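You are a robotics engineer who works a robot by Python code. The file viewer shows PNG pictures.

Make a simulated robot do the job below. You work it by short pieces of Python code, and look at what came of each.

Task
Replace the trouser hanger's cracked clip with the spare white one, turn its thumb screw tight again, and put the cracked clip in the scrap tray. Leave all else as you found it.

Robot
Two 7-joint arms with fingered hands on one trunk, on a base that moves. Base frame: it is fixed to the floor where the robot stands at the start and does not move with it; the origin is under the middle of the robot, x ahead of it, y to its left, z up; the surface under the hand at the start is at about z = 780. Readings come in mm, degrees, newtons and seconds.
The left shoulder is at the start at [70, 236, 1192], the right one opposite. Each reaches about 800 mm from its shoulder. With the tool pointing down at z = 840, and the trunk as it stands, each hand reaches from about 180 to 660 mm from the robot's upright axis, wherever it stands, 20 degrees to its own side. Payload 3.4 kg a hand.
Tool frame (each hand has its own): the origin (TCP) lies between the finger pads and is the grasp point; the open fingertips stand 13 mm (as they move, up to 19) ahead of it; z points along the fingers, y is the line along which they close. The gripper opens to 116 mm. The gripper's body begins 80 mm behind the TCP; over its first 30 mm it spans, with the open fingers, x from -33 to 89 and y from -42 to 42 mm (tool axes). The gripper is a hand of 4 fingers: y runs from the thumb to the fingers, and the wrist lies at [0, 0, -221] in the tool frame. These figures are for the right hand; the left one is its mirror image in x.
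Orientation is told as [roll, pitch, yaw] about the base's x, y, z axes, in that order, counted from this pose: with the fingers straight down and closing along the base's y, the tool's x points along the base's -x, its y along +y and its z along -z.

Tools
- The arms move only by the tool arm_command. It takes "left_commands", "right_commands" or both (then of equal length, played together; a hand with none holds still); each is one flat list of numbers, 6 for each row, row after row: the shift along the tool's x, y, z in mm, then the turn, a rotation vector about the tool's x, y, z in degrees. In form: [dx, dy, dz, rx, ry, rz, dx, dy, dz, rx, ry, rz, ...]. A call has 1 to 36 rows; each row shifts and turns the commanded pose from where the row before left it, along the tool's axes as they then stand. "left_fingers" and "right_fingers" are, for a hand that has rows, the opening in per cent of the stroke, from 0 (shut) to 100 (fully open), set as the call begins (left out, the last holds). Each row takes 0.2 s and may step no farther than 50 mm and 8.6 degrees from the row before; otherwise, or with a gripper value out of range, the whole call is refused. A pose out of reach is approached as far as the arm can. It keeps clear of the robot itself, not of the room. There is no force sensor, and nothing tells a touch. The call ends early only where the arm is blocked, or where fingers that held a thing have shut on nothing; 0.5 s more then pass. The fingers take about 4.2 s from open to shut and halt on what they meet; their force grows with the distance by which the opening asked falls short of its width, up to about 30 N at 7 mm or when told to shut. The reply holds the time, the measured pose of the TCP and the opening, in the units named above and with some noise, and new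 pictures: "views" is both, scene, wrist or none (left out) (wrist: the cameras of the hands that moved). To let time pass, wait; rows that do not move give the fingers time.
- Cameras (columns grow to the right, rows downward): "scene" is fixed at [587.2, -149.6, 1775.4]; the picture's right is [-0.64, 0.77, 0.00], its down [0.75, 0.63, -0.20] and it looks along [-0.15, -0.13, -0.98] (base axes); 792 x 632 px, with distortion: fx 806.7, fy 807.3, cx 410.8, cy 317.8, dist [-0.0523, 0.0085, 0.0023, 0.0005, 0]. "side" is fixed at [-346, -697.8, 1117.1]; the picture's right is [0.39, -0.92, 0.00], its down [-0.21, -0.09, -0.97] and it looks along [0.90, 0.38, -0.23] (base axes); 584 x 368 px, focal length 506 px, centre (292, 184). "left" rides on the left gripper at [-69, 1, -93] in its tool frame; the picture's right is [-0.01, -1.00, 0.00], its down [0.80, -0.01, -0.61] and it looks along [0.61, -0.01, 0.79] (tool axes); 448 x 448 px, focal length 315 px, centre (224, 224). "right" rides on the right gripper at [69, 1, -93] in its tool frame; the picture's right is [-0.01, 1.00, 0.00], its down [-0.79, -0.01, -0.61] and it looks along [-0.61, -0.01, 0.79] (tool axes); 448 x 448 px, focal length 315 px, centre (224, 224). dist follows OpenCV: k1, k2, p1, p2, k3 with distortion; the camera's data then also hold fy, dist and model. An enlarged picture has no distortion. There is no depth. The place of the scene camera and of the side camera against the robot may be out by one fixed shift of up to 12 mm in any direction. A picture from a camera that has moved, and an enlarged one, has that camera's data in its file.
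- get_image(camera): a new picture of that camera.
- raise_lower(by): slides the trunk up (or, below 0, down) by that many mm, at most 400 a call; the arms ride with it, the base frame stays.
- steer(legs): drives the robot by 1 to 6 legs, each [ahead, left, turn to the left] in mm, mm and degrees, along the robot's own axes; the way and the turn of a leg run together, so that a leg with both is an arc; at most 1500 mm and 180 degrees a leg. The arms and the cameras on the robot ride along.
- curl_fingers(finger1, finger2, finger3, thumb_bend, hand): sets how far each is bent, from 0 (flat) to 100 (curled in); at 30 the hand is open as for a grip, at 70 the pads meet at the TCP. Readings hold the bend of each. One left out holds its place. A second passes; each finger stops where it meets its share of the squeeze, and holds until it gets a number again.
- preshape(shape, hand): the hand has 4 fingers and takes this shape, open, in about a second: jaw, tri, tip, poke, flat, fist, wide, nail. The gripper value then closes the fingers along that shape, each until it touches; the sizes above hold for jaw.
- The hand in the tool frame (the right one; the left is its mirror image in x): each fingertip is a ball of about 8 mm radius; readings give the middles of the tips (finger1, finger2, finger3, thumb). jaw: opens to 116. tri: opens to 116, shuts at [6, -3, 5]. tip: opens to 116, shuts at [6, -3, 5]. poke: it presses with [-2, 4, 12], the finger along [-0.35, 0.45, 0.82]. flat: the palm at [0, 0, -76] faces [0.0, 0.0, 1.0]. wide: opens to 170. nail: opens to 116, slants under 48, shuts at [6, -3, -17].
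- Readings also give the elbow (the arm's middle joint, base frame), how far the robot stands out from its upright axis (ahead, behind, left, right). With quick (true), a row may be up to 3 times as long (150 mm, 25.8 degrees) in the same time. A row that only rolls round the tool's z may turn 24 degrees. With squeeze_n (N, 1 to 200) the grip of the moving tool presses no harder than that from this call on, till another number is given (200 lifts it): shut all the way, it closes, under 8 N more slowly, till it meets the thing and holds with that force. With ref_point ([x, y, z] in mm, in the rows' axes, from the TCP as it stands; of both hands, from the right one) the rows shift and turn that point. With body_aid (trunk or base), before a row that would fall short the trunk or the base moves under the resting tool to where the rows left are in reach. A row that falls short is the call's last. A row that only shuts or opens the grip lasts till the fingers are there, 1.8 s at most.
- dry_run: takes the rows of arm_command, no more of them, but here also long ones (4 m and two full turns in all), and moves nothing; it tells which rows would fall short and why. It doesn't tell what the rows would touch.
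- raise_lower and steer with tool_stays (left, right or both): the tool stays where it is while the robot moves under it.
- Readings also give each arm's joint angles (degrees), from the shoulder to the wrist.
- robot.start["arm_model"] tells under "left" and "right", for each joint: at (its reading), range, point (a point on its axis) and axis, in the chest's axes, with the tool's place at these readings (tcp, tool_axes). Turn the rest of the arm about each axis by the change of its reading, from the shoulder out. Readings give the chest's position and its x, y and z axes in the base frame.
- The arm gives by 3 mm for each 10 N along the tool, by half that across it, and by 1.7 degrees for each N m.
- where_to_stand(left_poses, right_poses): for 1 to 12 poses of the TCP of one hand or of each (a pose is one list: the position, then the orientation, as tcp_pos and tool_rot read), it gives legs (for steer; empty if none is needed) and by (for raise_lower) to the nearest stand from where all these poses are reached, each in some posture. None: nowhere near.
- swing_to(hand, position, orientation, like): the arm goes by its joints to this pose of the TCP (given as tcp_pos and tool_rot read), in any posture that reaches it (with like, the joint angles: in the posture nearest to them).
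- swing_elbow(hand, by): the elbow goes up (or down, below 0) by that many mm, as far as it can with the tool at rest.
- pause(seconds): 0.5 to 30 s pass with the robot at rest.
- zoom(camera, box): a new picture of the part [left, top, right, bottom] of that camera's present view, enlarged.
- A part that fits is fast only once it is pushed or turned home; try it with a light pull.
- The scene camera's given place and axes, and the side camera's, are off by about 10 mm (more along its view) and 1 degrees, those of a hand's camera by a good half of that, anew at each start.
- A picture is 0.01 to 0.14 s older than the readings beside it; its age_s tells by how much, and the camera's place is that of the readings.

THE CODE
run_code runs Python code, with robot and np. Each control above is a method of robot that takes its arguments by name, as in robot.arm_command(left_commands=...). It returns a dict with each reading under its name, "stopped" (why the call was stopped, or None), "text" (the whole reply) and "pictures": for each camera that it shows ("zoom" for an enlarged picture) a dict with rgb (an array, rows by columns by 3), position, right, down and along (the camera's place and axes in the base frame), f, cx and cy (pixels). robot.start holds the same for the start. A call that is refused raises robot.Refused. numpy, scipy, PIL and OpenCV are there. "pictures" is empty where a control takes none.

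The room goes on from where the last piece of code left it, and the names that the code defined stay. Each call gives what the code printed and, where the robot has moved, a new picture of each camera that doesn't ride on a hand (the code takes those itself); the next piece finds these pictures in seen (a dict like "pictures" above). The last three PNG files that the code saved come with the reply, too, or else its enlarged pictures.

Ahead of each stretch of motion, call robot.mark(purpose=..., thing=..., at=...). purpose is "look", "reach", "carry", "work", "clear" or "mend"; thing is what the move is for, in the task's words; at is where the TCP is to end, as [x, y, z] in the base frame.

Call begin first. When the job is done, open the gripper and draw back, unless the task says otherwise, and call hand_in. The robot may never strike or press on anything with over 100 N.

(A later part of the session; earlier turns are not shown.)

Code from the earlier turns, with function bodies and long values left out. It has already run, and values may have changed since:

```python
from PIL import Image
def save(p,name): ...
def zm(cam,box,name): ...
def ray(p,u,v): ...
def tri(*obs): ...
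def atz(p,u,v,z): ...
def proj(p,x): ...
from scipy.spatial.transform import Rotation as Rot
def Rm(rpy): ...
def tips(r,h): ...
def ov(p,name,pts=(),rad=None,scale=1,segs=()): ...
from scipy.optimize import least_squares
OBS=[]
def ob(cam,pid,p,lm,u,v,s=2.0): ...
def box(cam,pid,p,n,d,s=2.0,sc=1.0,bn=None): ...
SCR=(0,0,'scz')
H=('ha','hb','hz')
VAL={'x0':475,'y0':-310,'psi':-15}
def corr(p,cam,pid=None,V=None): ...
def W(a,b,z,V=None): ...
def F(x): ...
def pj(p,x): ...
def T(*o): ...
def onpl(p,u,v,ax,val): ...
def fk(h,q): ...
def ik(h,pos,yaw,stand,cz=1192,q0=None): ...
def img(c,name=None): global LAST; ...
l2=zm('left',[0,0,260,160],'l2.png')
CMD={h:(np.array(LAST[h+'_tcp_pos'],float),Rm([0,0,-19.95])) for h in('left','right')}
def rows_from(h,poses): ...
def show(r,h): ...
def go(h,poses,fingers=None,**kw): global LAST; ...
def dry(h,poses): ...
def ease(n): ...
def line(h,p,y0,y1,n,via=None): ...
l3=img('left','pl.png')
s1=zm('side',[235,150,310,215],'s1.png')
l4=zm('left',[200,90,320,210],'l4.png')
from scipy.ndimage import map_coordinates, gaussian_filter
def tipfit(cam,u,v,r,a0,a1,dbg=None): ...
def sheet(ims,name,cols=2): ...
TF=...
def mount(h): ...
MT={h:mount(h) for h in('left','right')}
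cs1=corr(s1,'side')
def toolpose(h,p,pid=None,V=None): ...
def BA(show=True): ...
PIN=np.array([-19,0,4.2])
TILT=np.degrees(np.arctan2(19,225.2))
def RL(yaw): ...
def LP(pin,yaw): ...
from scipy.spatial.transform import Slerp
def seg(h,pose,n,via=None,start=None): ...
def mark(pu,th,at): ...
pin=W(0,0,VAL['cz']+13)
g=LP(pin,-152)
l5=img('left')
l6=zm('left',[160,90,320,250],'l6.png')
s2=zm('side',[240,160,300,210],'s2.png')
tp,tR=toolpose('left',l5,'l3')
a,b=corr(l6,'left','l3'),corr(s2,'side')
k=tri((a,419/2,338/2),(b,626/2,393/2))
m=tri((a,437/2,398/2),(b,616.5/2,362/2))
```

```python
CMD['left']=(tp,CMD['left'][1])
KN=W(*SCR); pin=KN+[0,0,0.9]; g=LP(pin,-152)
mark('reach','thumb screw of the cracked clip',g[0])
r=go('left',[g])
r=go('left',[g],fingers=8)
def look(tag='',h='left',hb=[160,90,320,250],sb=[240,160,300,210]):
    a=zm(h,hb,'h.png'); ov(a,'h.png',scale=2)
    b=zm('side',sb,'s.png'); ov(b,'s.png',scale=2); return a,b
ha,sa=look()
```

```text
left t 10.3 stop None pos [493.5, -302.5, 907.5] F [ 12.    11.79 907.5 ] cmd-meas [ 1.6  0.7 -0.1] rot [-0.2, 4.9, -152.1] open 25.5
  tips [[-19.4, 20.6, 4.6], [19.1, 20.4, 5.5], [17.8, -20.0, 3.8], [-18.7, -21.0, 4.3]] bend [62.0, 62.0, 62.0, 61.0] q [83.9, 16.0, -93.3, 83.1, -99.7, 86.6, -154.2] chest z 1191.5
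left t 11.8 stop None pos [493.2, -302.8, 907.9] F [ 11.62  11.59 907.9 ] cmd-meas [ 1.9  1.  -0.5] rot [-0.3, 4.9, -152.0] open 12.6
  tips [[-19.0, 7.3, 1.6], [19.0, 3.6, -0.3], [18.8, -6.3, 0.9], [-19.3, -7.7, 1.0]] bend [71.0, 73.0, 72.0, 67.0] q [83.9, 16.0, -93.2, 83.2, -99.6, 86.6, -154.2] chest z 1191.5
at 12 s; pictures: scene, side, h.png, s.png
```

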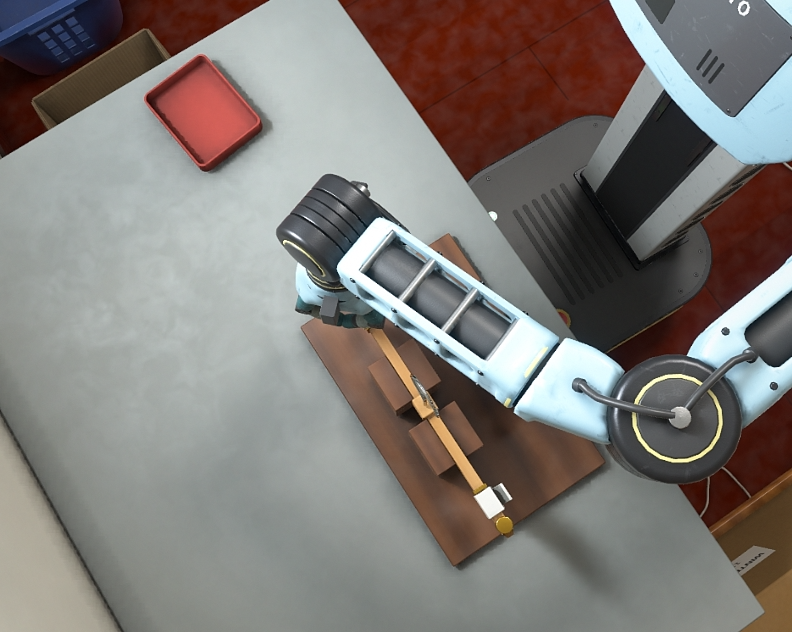

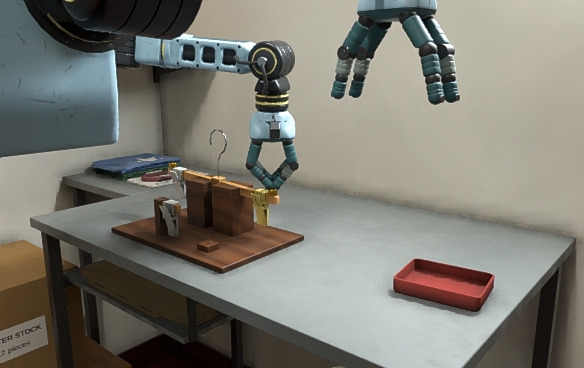

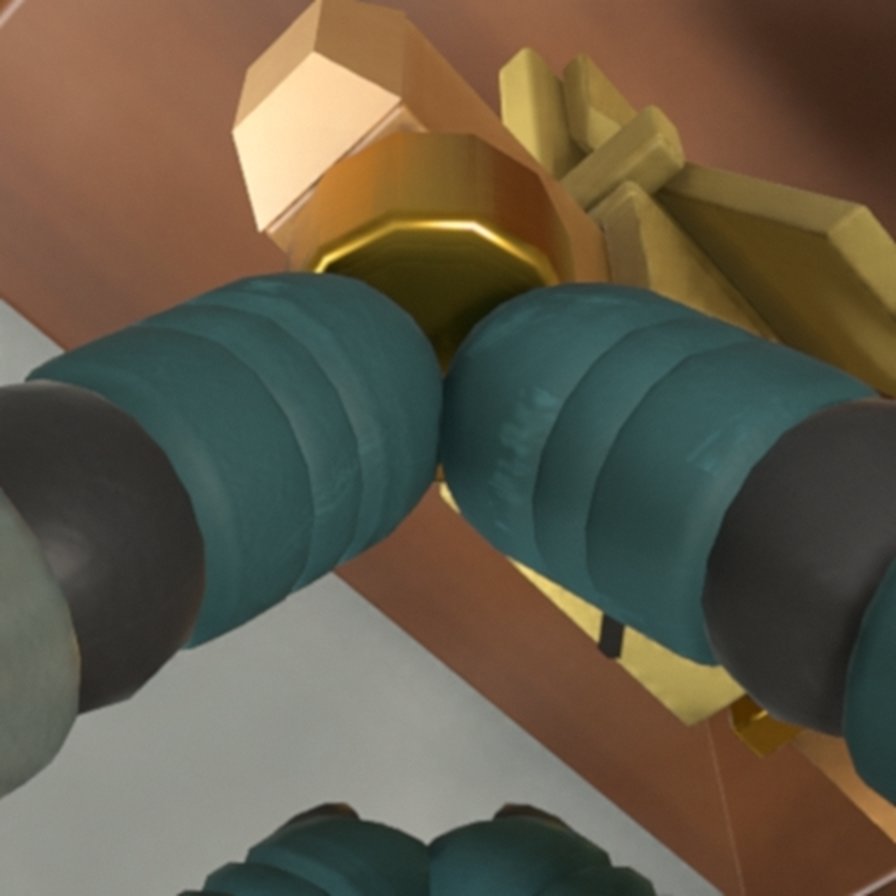

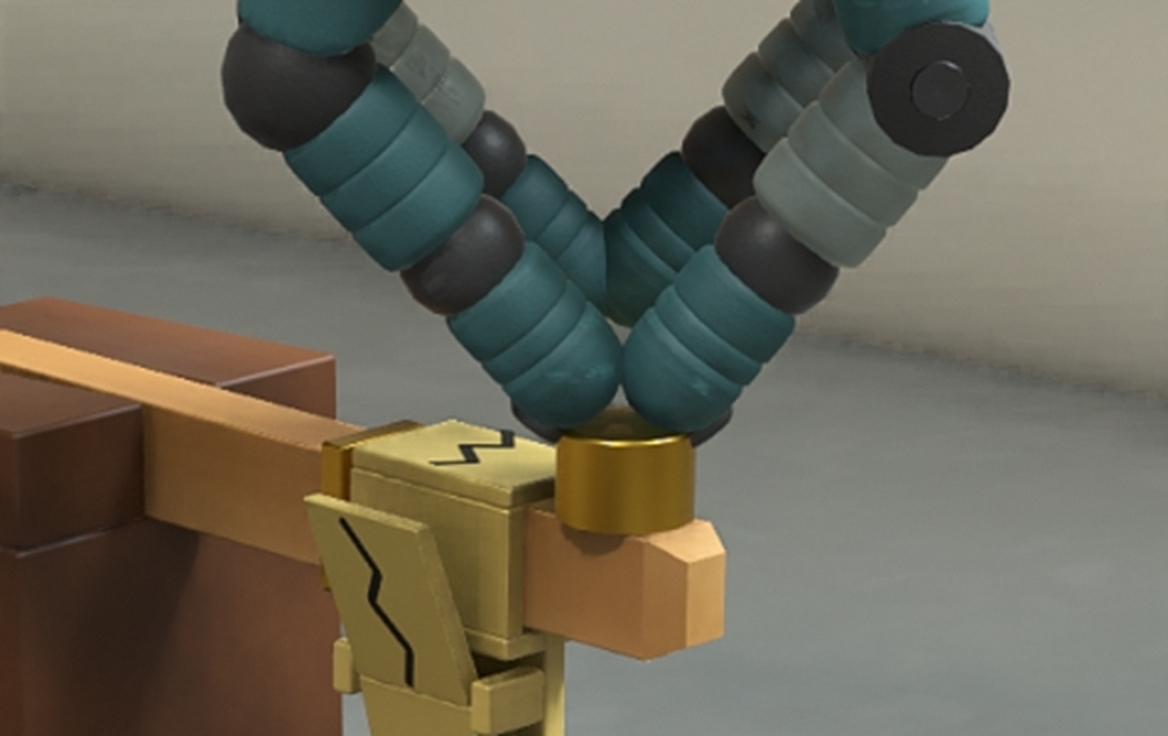

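```python
mark('mend','thumb screw of the cracked clip',g[0])
r=go('left',[g],fingers=22)
ha,sa=look()
```

```text
left t 13.1 stop None pos [493.3, -302.4, 907.4] F [ 12.04  11.56 907.4 ] cmd-meas [ 1.8  0.6 -0. ] rot [-0.3, 4.9, -152.1] open 26.7
  tips [[-19.4, 22.1, 5.1], [19.2, 20.7, 3.9], [19.0, -20.8, 4.6], [-18.5, -21.3, 4.4]] bend [61.0, 61.0, 61.0, 61.0] q [83.9, 16.0, -93.3, 83.2, -99.7, 86.6, -154.2] chest z 1191.5
at 13 s; pictures: scene, side, h.png, s.png
```

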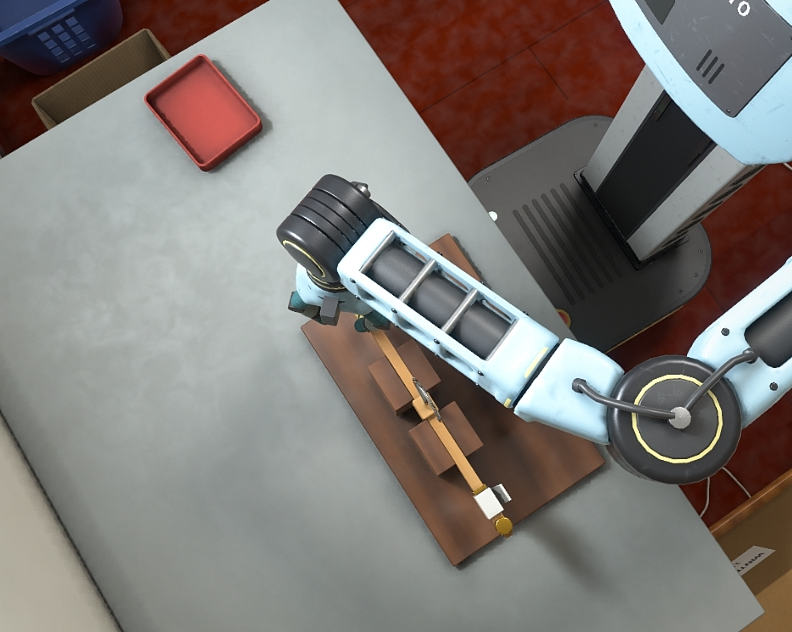

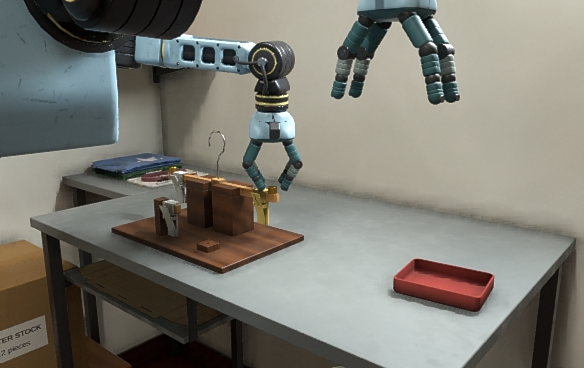

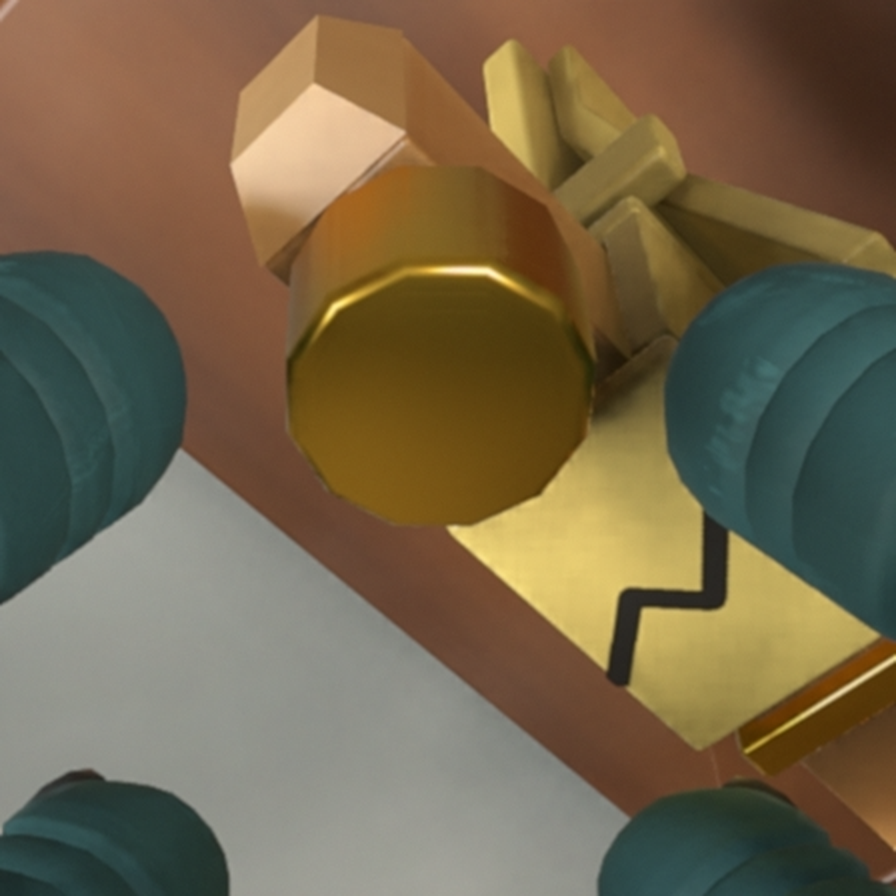

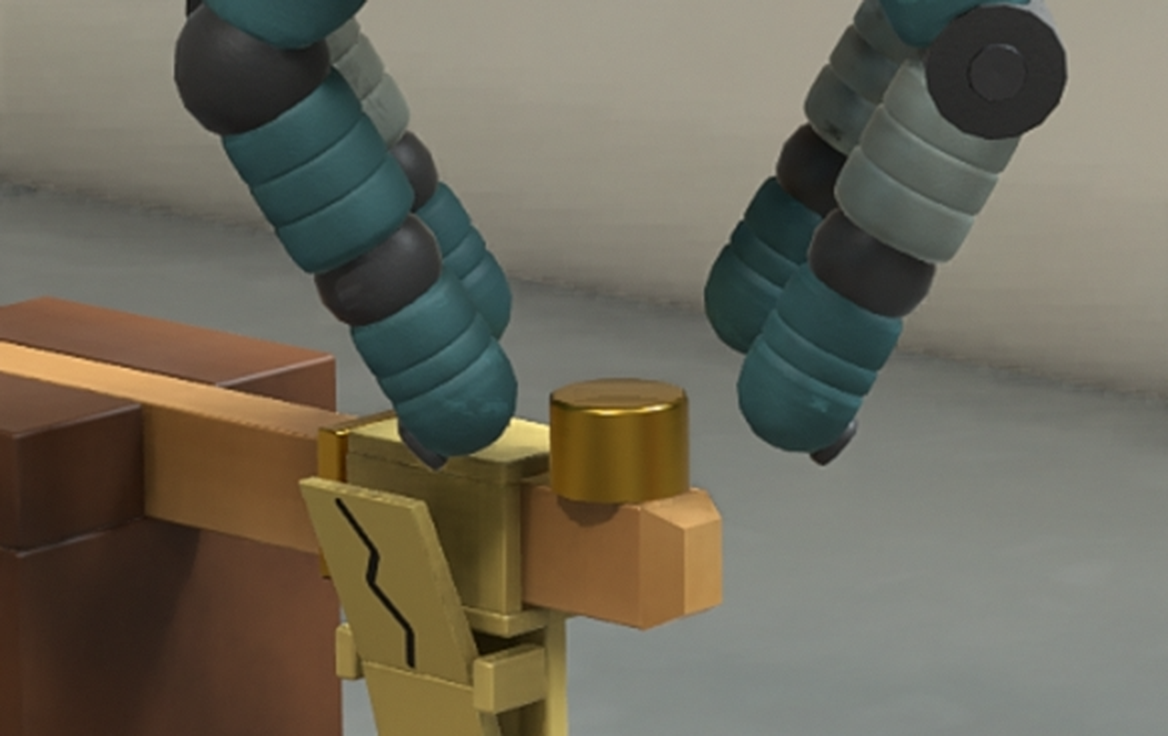

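```python
pin0=pin-[0,0,0.45]   # commanded pinch place that is level with the knob top
g=LP(pin0-[0,0,3.9],-137)
mark('mend','thumb screw of the cracked clip',g[0])
r=go('left',[LP(pin0-[0,0,.5],-144.5),LP(pin0-[0,0,2],-138),g])
r=go('left',[g],fingers=0,squeeze_n=15)
ha,sa=look()
```

```text
left t 14.1 stop None pos [491.8, -298.8, 902.4] F [ 15.04   9.08 902.4 ] cmd-meas [0.5 0.9 0.6] rot [-0.1, 4.9, -137.0] open 26.3
  tips [[-19.4, 20.5, 4.9], [19.2, 20.7, 3.9], [19.9, -20.1, 4.8], [-18.5, -21.3, 4.4]] bend [61.0, 61.0, 62.0, 61.0] q [83.1, 15.9, -93.0, 83.0, -99.9, 87.6, -139.4] chest z 1191.6
left t 16.2 stop None pos [491.6, -299.0, 901.9] F [ 14.79   8.94 901.9 ] cmd-meas [0.7 1.1 1.1] rot [-0.1, 4.9, -137.0] open 10.4
  tips [[-19.4, 13.9, 4.1], [19.1, 4.0, 3.7], [19.6, -7.6, 3.8], [-19.0, -14.2, 3.7]] bend [66.0, 72.0, 71.0, 65.0] q [83.1, 15.9, -93.0, 82.9, -99.9, 87.5, -139.4] chest z 1191.5
at 16 s; pictures: scene, side, h.png, s.png
```

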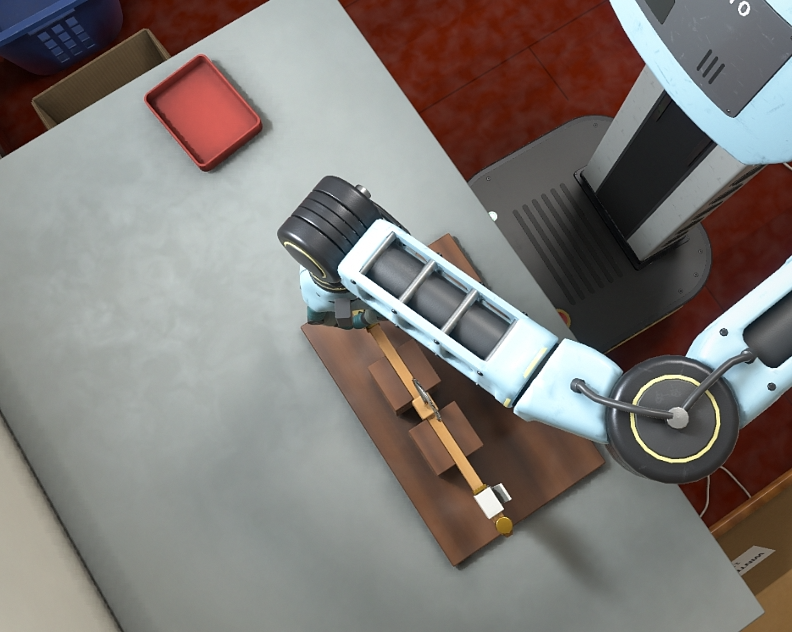

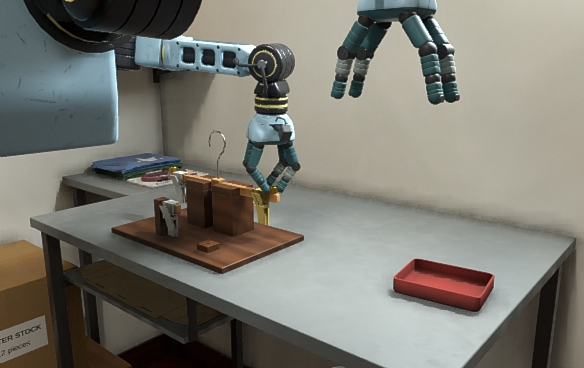

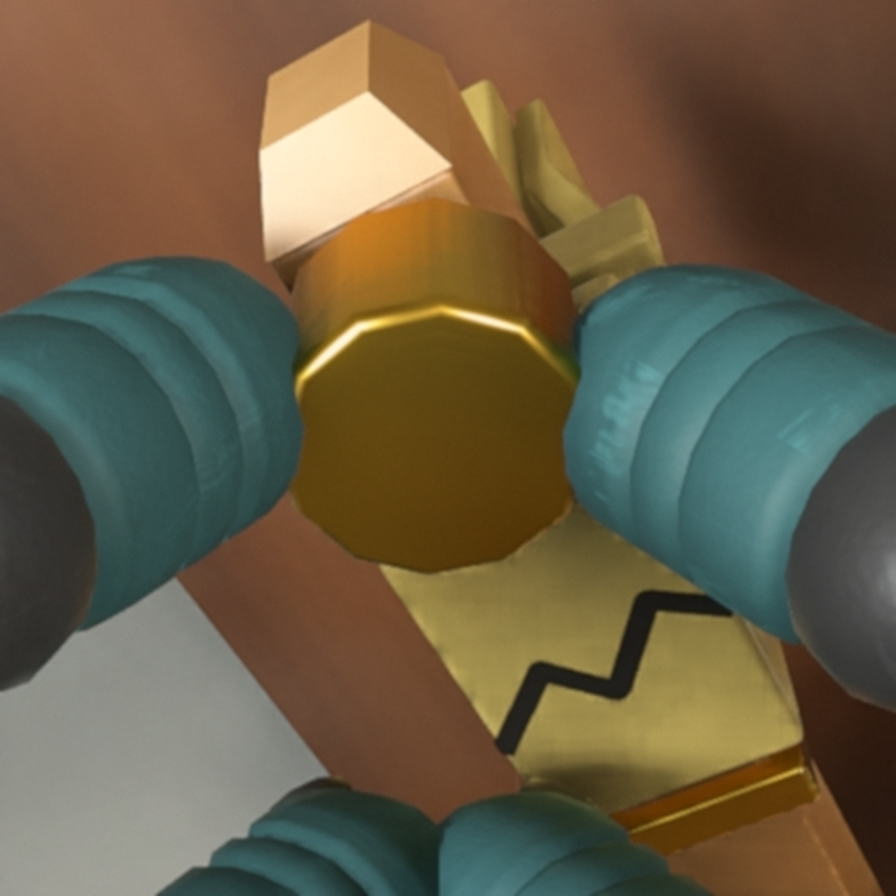

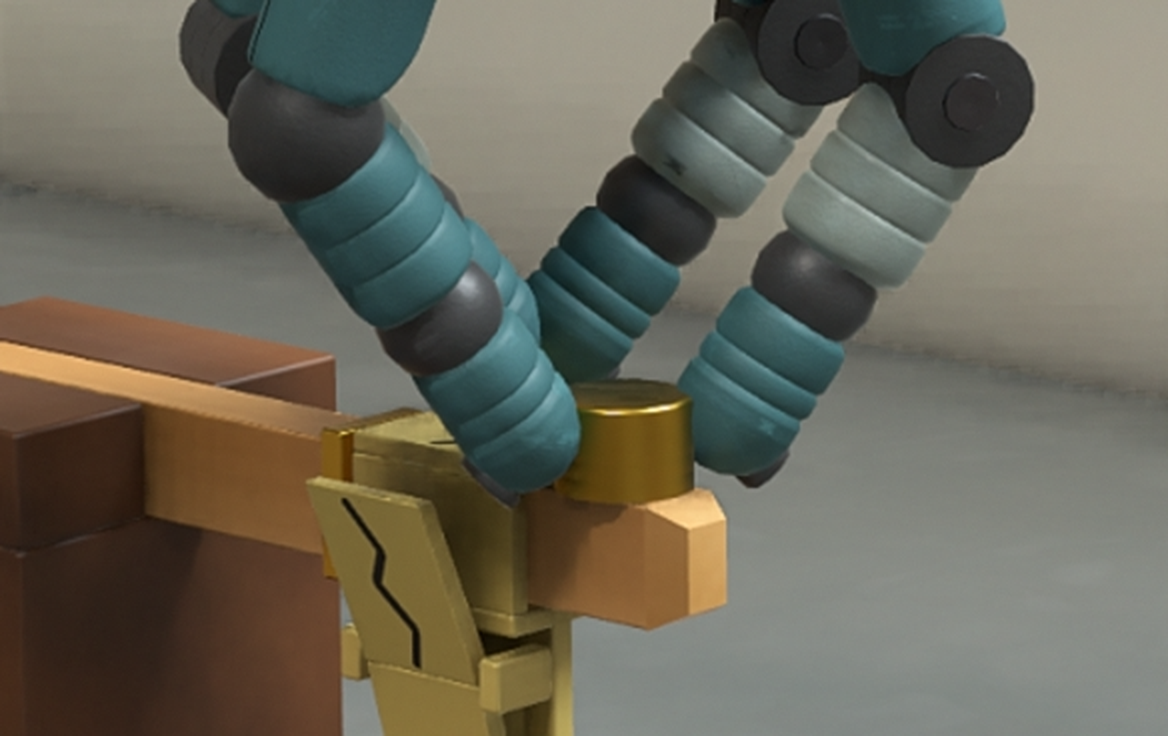

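```python
def turn(y0,y1,z0,z1,step=8.3,off=(0,0)):
    n=int(np.ceil(abs(y1-y0)/step))+1
    return [LP(pin0+[off[0],off[1],z0+(z1-z0)*t],y0+(y1-y0)*t) for t in ease(n)]
P=turn(-137,-72,-3.9,-3.6)
mark('work','thumb screw of the cracked clip',P[-1][0])
r=go('left',P)
ha,sa=look()
```

```text
left t 18.5 stop None pos [472.1, -295.1, 903.0] F [ 12.81 -10.84 903.  ] cmd-meas [0.9 2.2 0.3] rot [0.1, 4.8, -71.8] open 10.0
  tips [[-19.4, 13.9, 4.1], [19.1, 4.2, 2.4], [19.2, -7.5, 2.6], [-18.0, -13.9, 3.5]] bend [66.0, 72.0, 71.0, 65.0] q [80.4, 16.0, -89.6, 83.0, -97.9, 91.2, -74.7] chest z 1191.5
at 19 s; pictures: scene, side, h.png, s.png
```

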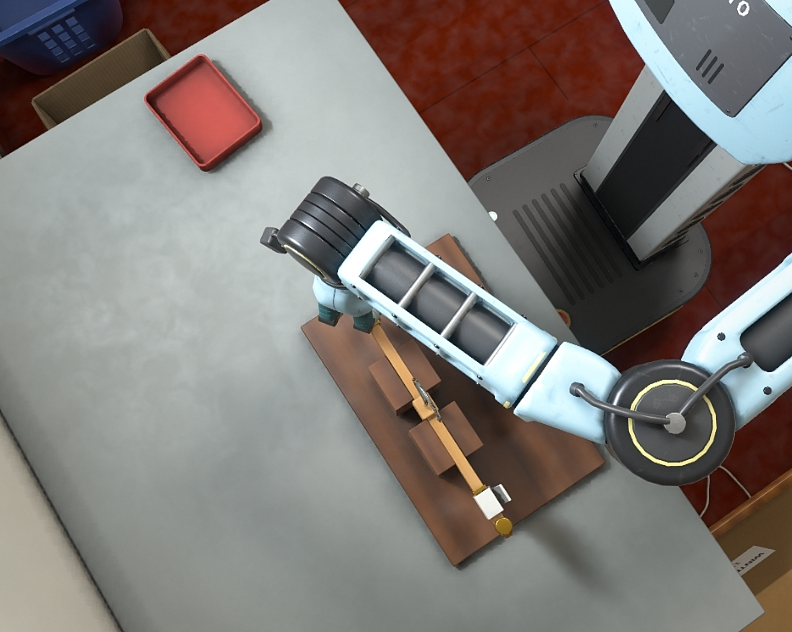

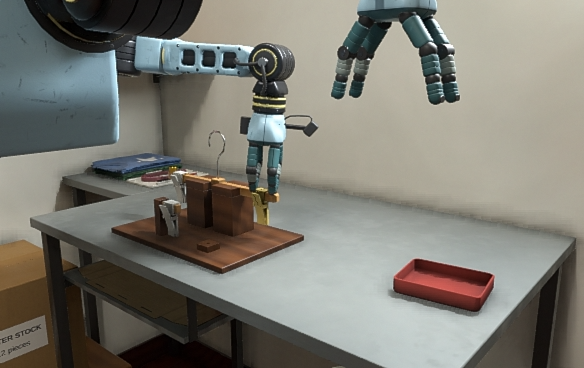

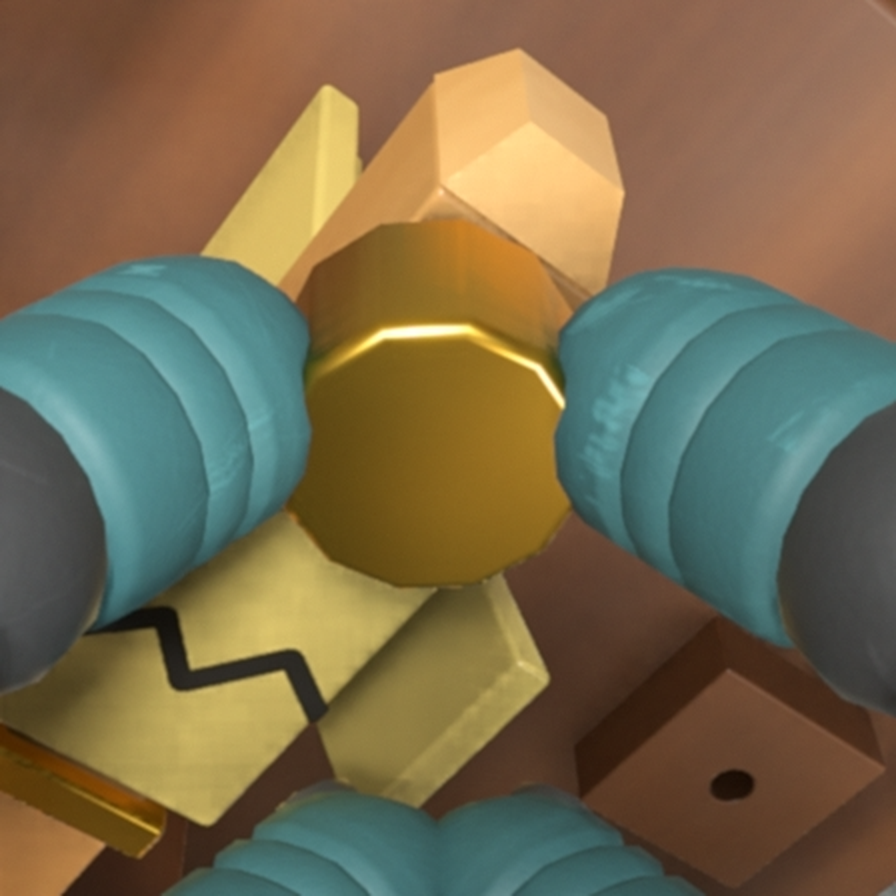

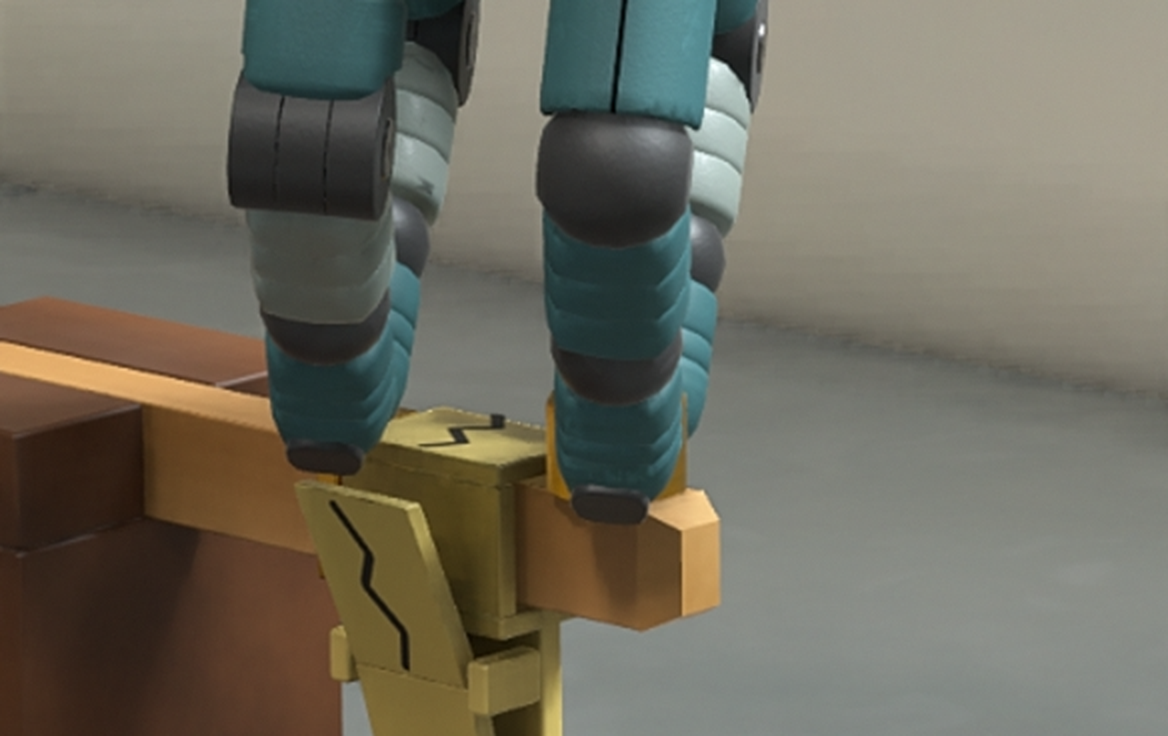

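```python
mark('work','thumb screw of the cracked clip',LP(pin0-[0,0,3.5],-142)[0])
r=go('left',[CMD['left']],fingers=20)
TILT=8.0
P=turn(-72,-142,-3.5,-3.5,step=8)
r=go('left',P)
ha,sa=look()
```

```text
left t 20.0 stop None pos [472.2, -293.8, 902.5] F [ 14.09 -11.13 902.5 ] cmd-meas [0.8 0.9 0.8] rot [0.1, 4.9, -72.0] open 22.7
  tips [[-18.7, 19.9, 5.2], [19.1, 19.9, 4.0], [18.7, -18.9, 4.1], [-18.5, -19.4, 4.6]] bend [62.0, 62.0, 62.0, 63.0] q [80.4, 15.9, -89.6, 82.8, -97.8, 91.3, -74.8] chest z 1191.6
left t 22.5 stop None pos [492.5, -301.6, 902.4] F [ 12.57  10.57 902.4 ] cmd-meas [0.6 2.3 2. ] rot [-0.2, 7.9, -142.0] open 22.3
  tips [[-18.7, 19.9, 5.2], [19.3, 20.1, 5.6], [18.7, -18.9, 4.1], [-18.5, -19.4, 4.6]] bend [62.0, 62.0, 62.0, 63.0] q [84.4, 14.3, -94.9, 82.9, -101.0, 87.9, -142.4] chest z 1191.5
at 22 s; pictures: scene, side, h.png, s.png
```

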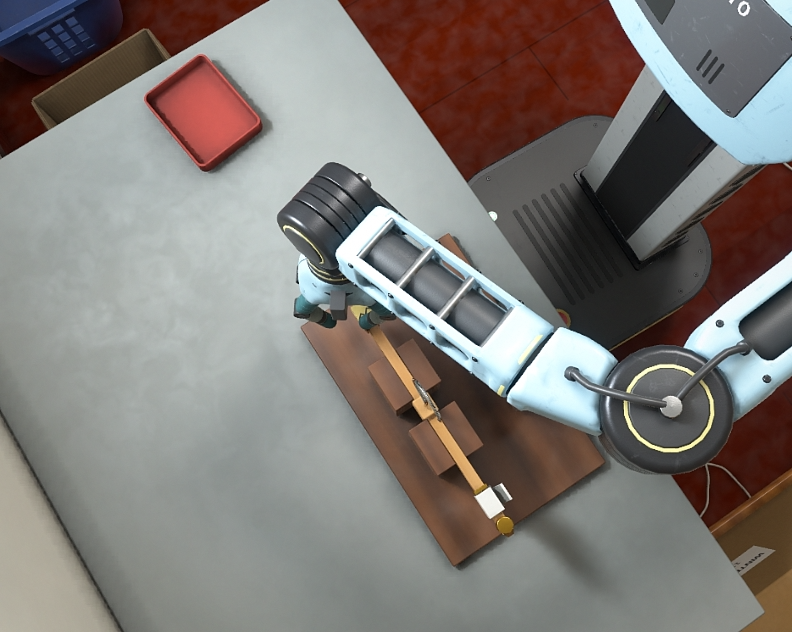

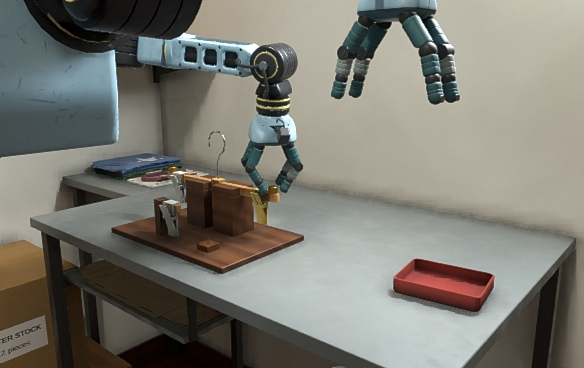

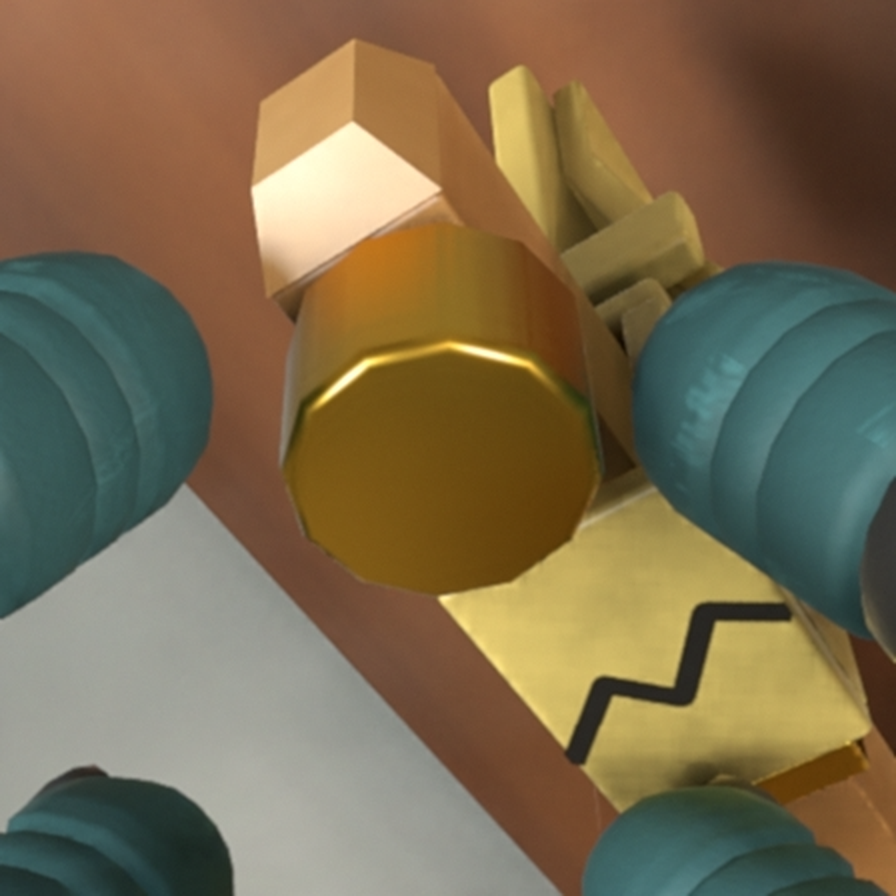

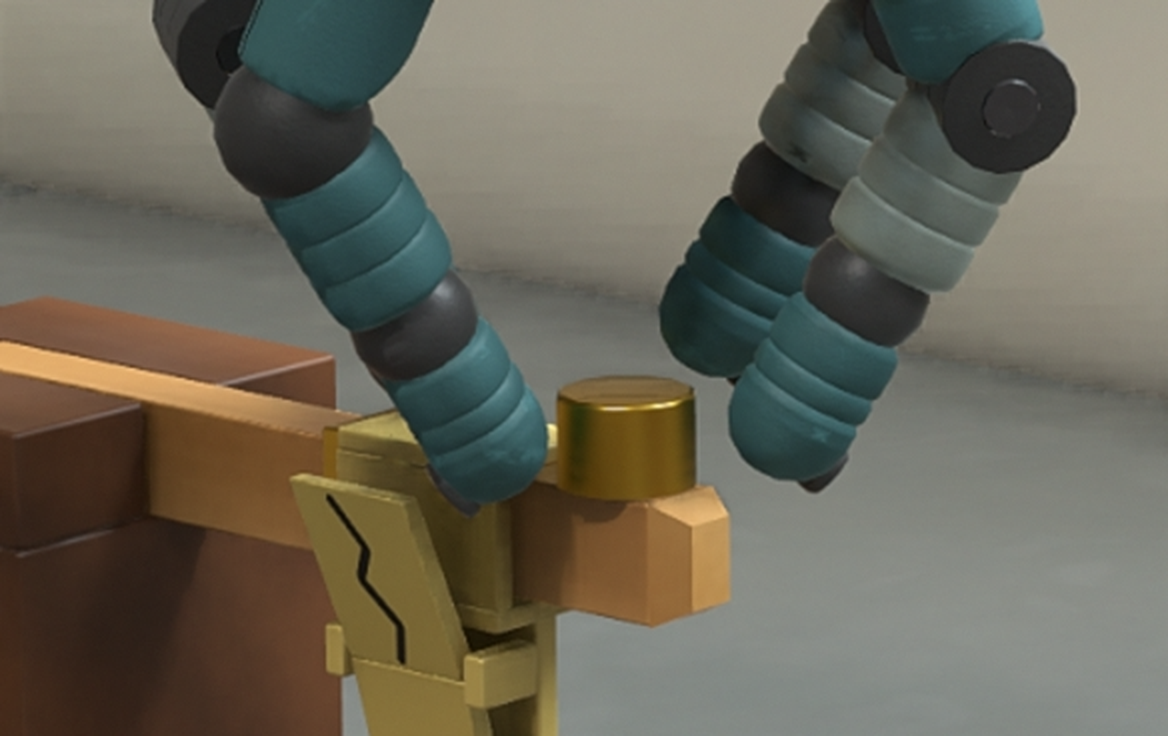

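```python
import cv2
def shift(a,b,box):
    x0,y0,x1,y1=[int(v/2) for v in box]; A=gaussian_filter(a['rgb'].astype(float),(.8,.8,0)); B=gaussian_filter(b['rgb'].astype(float),(.8,.8,0))
    m=25; M=cv2.matchTemplate(B[y0-m:y1+m,x0-m:x1+m].astype(np.float32),A[y0:y1,x0:x1].astype(np.float32),cv2.TM_CCOEFF_NORMED); l=cv2.minMaxLoc(M)[3]
    Y,X=np.mgrid[y0:y1,x0:x1]
    f=lambda s: np.concatenate([(s[2+c]*map_coordinates(B[...,c],[Y+s[1],X+s[0]],order=1)-A[y0:y1,x0:x1,c]).ravel() for c in range(3)])
    s=least_squares(f,[l[0]-m+.01,l[1]-m+.01,1,1,1],loss='soft_l1').x
    return (np.array([s[0],-s[1]/.974])/3.87).round(2)
def rise(b):
    k=shift(s2,b,(596,366,680,412)); t=shift(s2,b,(640,530,745,640)); print('knob',k,'bar tip',t,'rise',round(k[1]-t[1],2))
rise(sa)
def rel(ha,sa,hk,sk,h='left'):
    # knob top in the tool frame from the hand picture (direction) and the side picture (depth)
    a=corr(ha,h); b=corr(sa,'side'); k=tri((a,hk[0]/2,hk[1]/2),(b,sk[0]/2,sk[1]/2)); return k
k=rel(ha,sa,(441,467),(626,391)); m=rel(ha,sa,(424,398),(638,428)); print(k,m,m[0]-k[0])
print(toolpose('left',ha)[0],CMD['left'][0])
```

```text
knob [0.1  0.35] bar tip [0.03 0.25] rise 0.1
(array([ 479.2, -311. ,  900.8]), [0.7, 0.7]) (array([ 478.6, -312.8,  896.3]), [0.6, 0.6]) [-0.6 -1.8 -4.5]
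[ 492.4490009  -301.89072058  903.63559604] [ 493.08610518 -299.30199934  904.43860374]
at 22 s; pictures: none, as the robot has not moved
```

```python
pin0=pin0+[0.8,1.0,1.0]
YA,YB=-149,-65
mark('work','thumb screw of the cracked clip',LP(pin0-[0,0,2.5],YB)[0])
r=go('left',[LP(pin0-[0,0,3.2],YA)])
r=go('left',[CMD['left']],fingers=0,squeeze_n=15)
h1,s1_=look()
r=go('left',turn(YA,YB,-3.2,-2.6))
h2,s2_=look()
def im(p,sc=1): return Image.fromarray(p['rgb'].astype(np.uint8))
sheet([im(h1),im(h2)],'h.png'); sheet([im(s1_),im(s2_)],'s.png'); rise(s1_); rise(s2_)
```

```text
left t 23.1 stop None pos [494.5, -301.1, 905.4] F [ 13.63  12.33 905.4 ] cmd-meas [0.6 1.  0.3] rot [-0.3, 7.9, -148.7] open 22.3
  tips [[-18.7, 19.9, 5.2], [19.3, 20.1, 5.6], [18.7, -18.9, 4.1], [-18.5, -19.4, 4.6]] bend [62.0, 62.0, 62.0, 63.0] q [84.8, 14.9, -95.1, 83.6, -101.1, 87.2, -149.0] chest z 1191.5
left t 24.9 stop None pos [494.1, -300.8, 904.7] F [ 13.8   11.86 904.7 ] cmd-meas [1.  0.7 1. ] rot [-0.4, 7.8, -148.7] open 9.3
  tips [[-18.9, 15.2, 4.1], [18.6, 5.1, 3.9], [18.5, -5.4, 3.3], [-18.9, -14.2, 4.1]] bend [66.0, 71.0, 72.0, 65.0] q [84.7, 14.8, -95.1, 83.5, -101.0, 87.2, -149.0] chest z 1191.5
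left t 28.0 stop None pos [470.6, -296.0, 905.6] F [ 11.51 -12.01 905.6 ] cmd-meas [1.2 3.  0.7] rot [-0.1, 8.1, -65.1] open 8.4
  tips [[-18.9, 15.2, 4.1], [18.5, 5.6, 4.1], [19.3, -6.1, 4.1], [-18.1, -14.2, 3.9]] bend [65.0, 71.0, 71.0, 65.0] q [81.1, 13.3, -90.0, 78.6, -95.3, 93.8, -69.7] chest z 1191.5
knob [-0.64  0.44] bar tip [0.05 0.61] rise -0.17
knob [0.44 5.17] bar tip [-0.71  0.89] rise 4.28
at 28 s; pictures: scene, side, h.png, s.png
```

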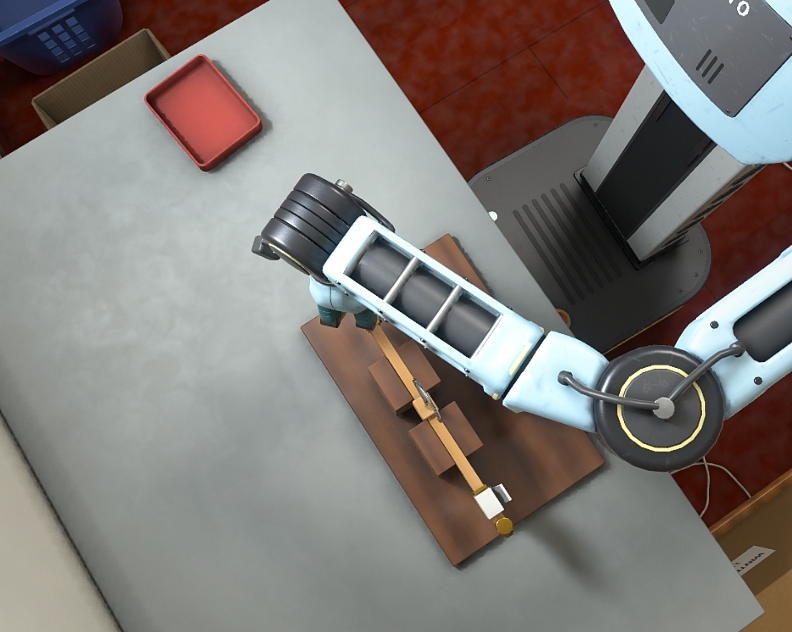

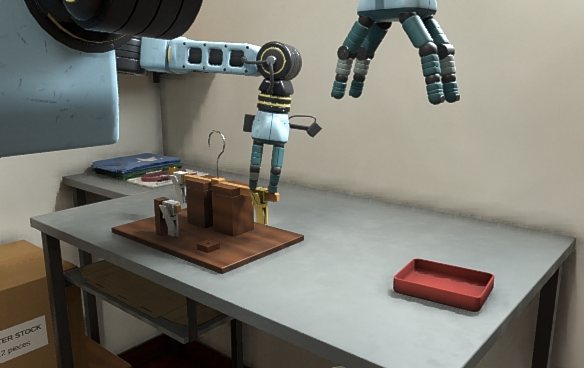

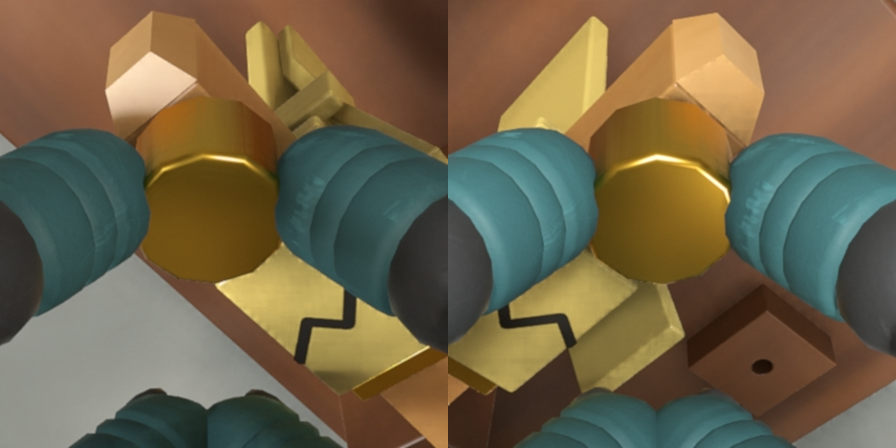

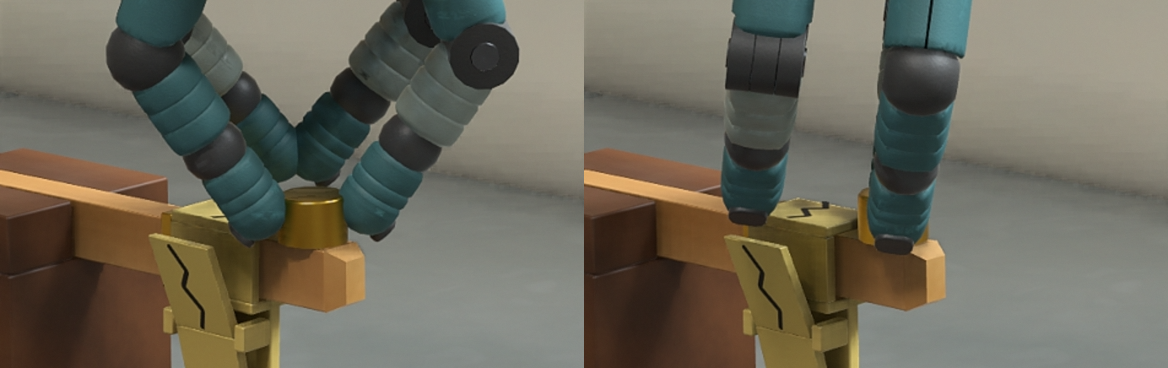

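```python
def back(y0,y1,z0,z1,f=20):
    return go('left',[CMD['left']]+turn(y0,y1,z0,z1,step=21),fingers=f,quick=True)
def stroke(y0,y1,z0,z1,sq=15,step=14):
    return go('left',[CMD['left']]+turn(y0,y1,z0,z1,step=step),fingers=0,squeeze_n=sq,quick=True)
mark('work','thumb screw of the cracked clip',LP(pin0-[0,0,3],YA)[0])
r=back(YB,YA,-2.6,-3.0)
ha,sa=look(); rise(sa)
```

```text
left t 30.9 stop None pos [495.1, -300.3, 906.1] F [ 14.57  12.67 906.1 ] cmd-meas [ 0.   0.2 -0.2] rot [-0.1, 8.1, -149.2] open 25.4
  tips [[-19.1, 19.5, 3.9], [18.7, 20.1, 4.2], [19.1, -19.9, 4.2], [-18.3, -19.5, 3.6]] bend [62.0, 62.0, 62.0, 61.0] q [85.1, 14.9, -95.5, 84.0, -101.0, 86.9, -149.1] chest z 1191.5
knob [-0.93  0.27] bar tip [-0.78  0.05] rise 0.22
at 31 s; pictures: scene, side, h.png, s.png
```

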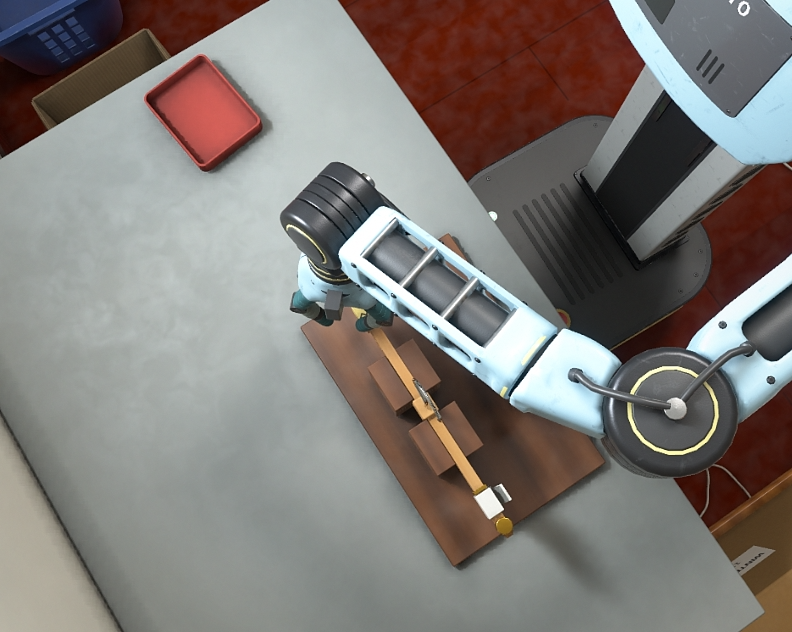

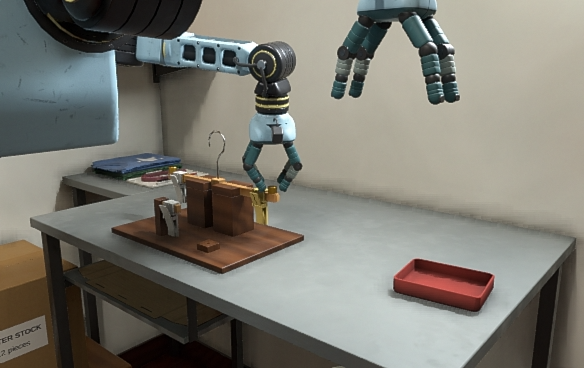

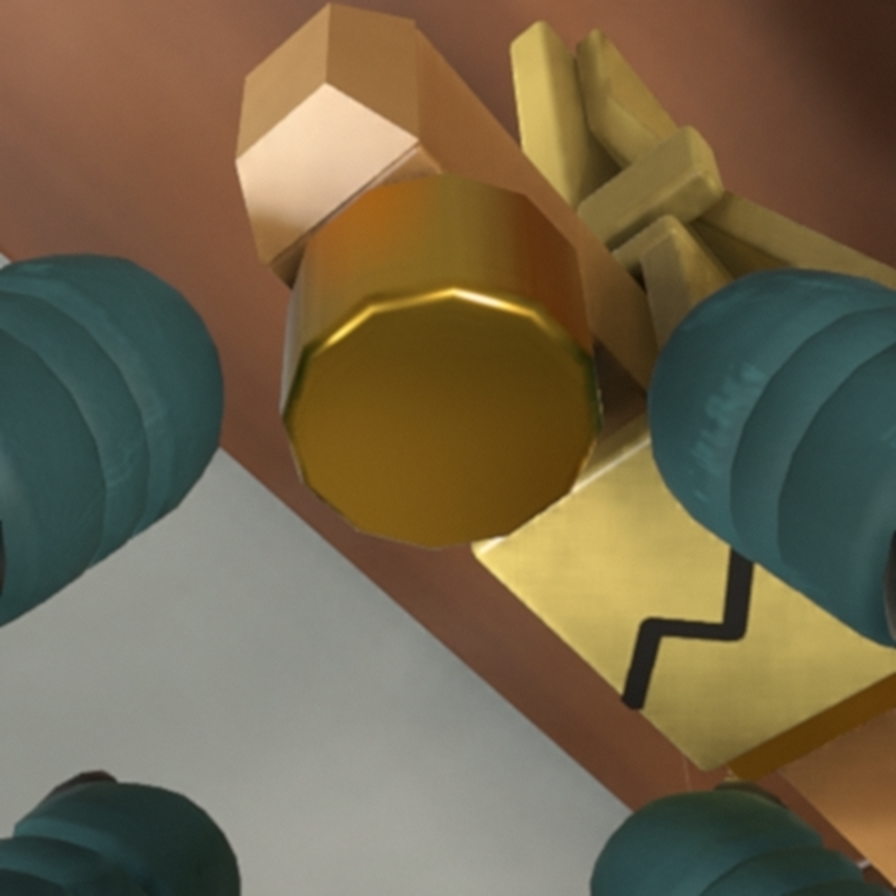

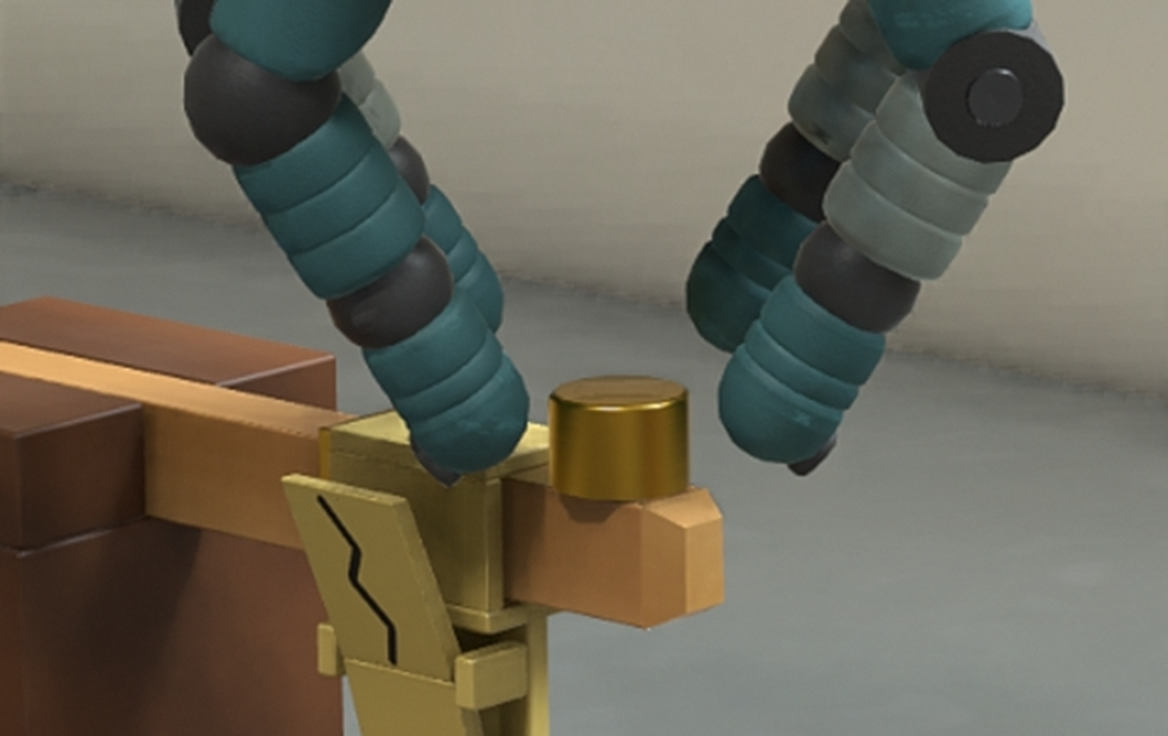

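```python
sref=sa  # finger 1 is 1.4 mm under the tight knob's top here
def tipz(b): return shift(s2,b,(640,530,745,640))
def depth(b):
    k=shift(s2,b,(596,366,680,412)); f=shift(sref,b,(730,380,850,490)); return round(1.4+k[1]-f[1],2),f[0]-k[0]
mark('work','thumb screw of the cracked clip',LP(pin0-[0,0,3],YB)[0])
g=LP(pin0-[0,0,4.0],YA)
r=go('left',[g]*5+turn(YA,YB,-4.0,-2.8,step=14),fingers=0,squeeze_n=15,quick=True)
h1,s1_=look(); print('bar tip',tipz(s1_))
```

```text
left t 33.7 stop None pos [471.7, -295.3, 905.8] F [ 12.51 -11.17 905.8 ] cmd-meas [0.1 2.3 0.3] rot [0.1, 8.0, -64.8] open 10.5
  tips [[-18.9, 13.2, 4.2], [19.0, 4.3, 3.7], [18.1, -4.7, 4.3], [-18.2, -16.0, 2.8]] bend [67.0, 71.0, 71.0, 64.0] q [81.3, 13.4, -90.3, 78.8, -95.1, 93.6, -69.2] chest z 1192.2
bar tip [-1.12  1.4 ]
at 34 s; pictures: scene, side, h.png, s.png
```

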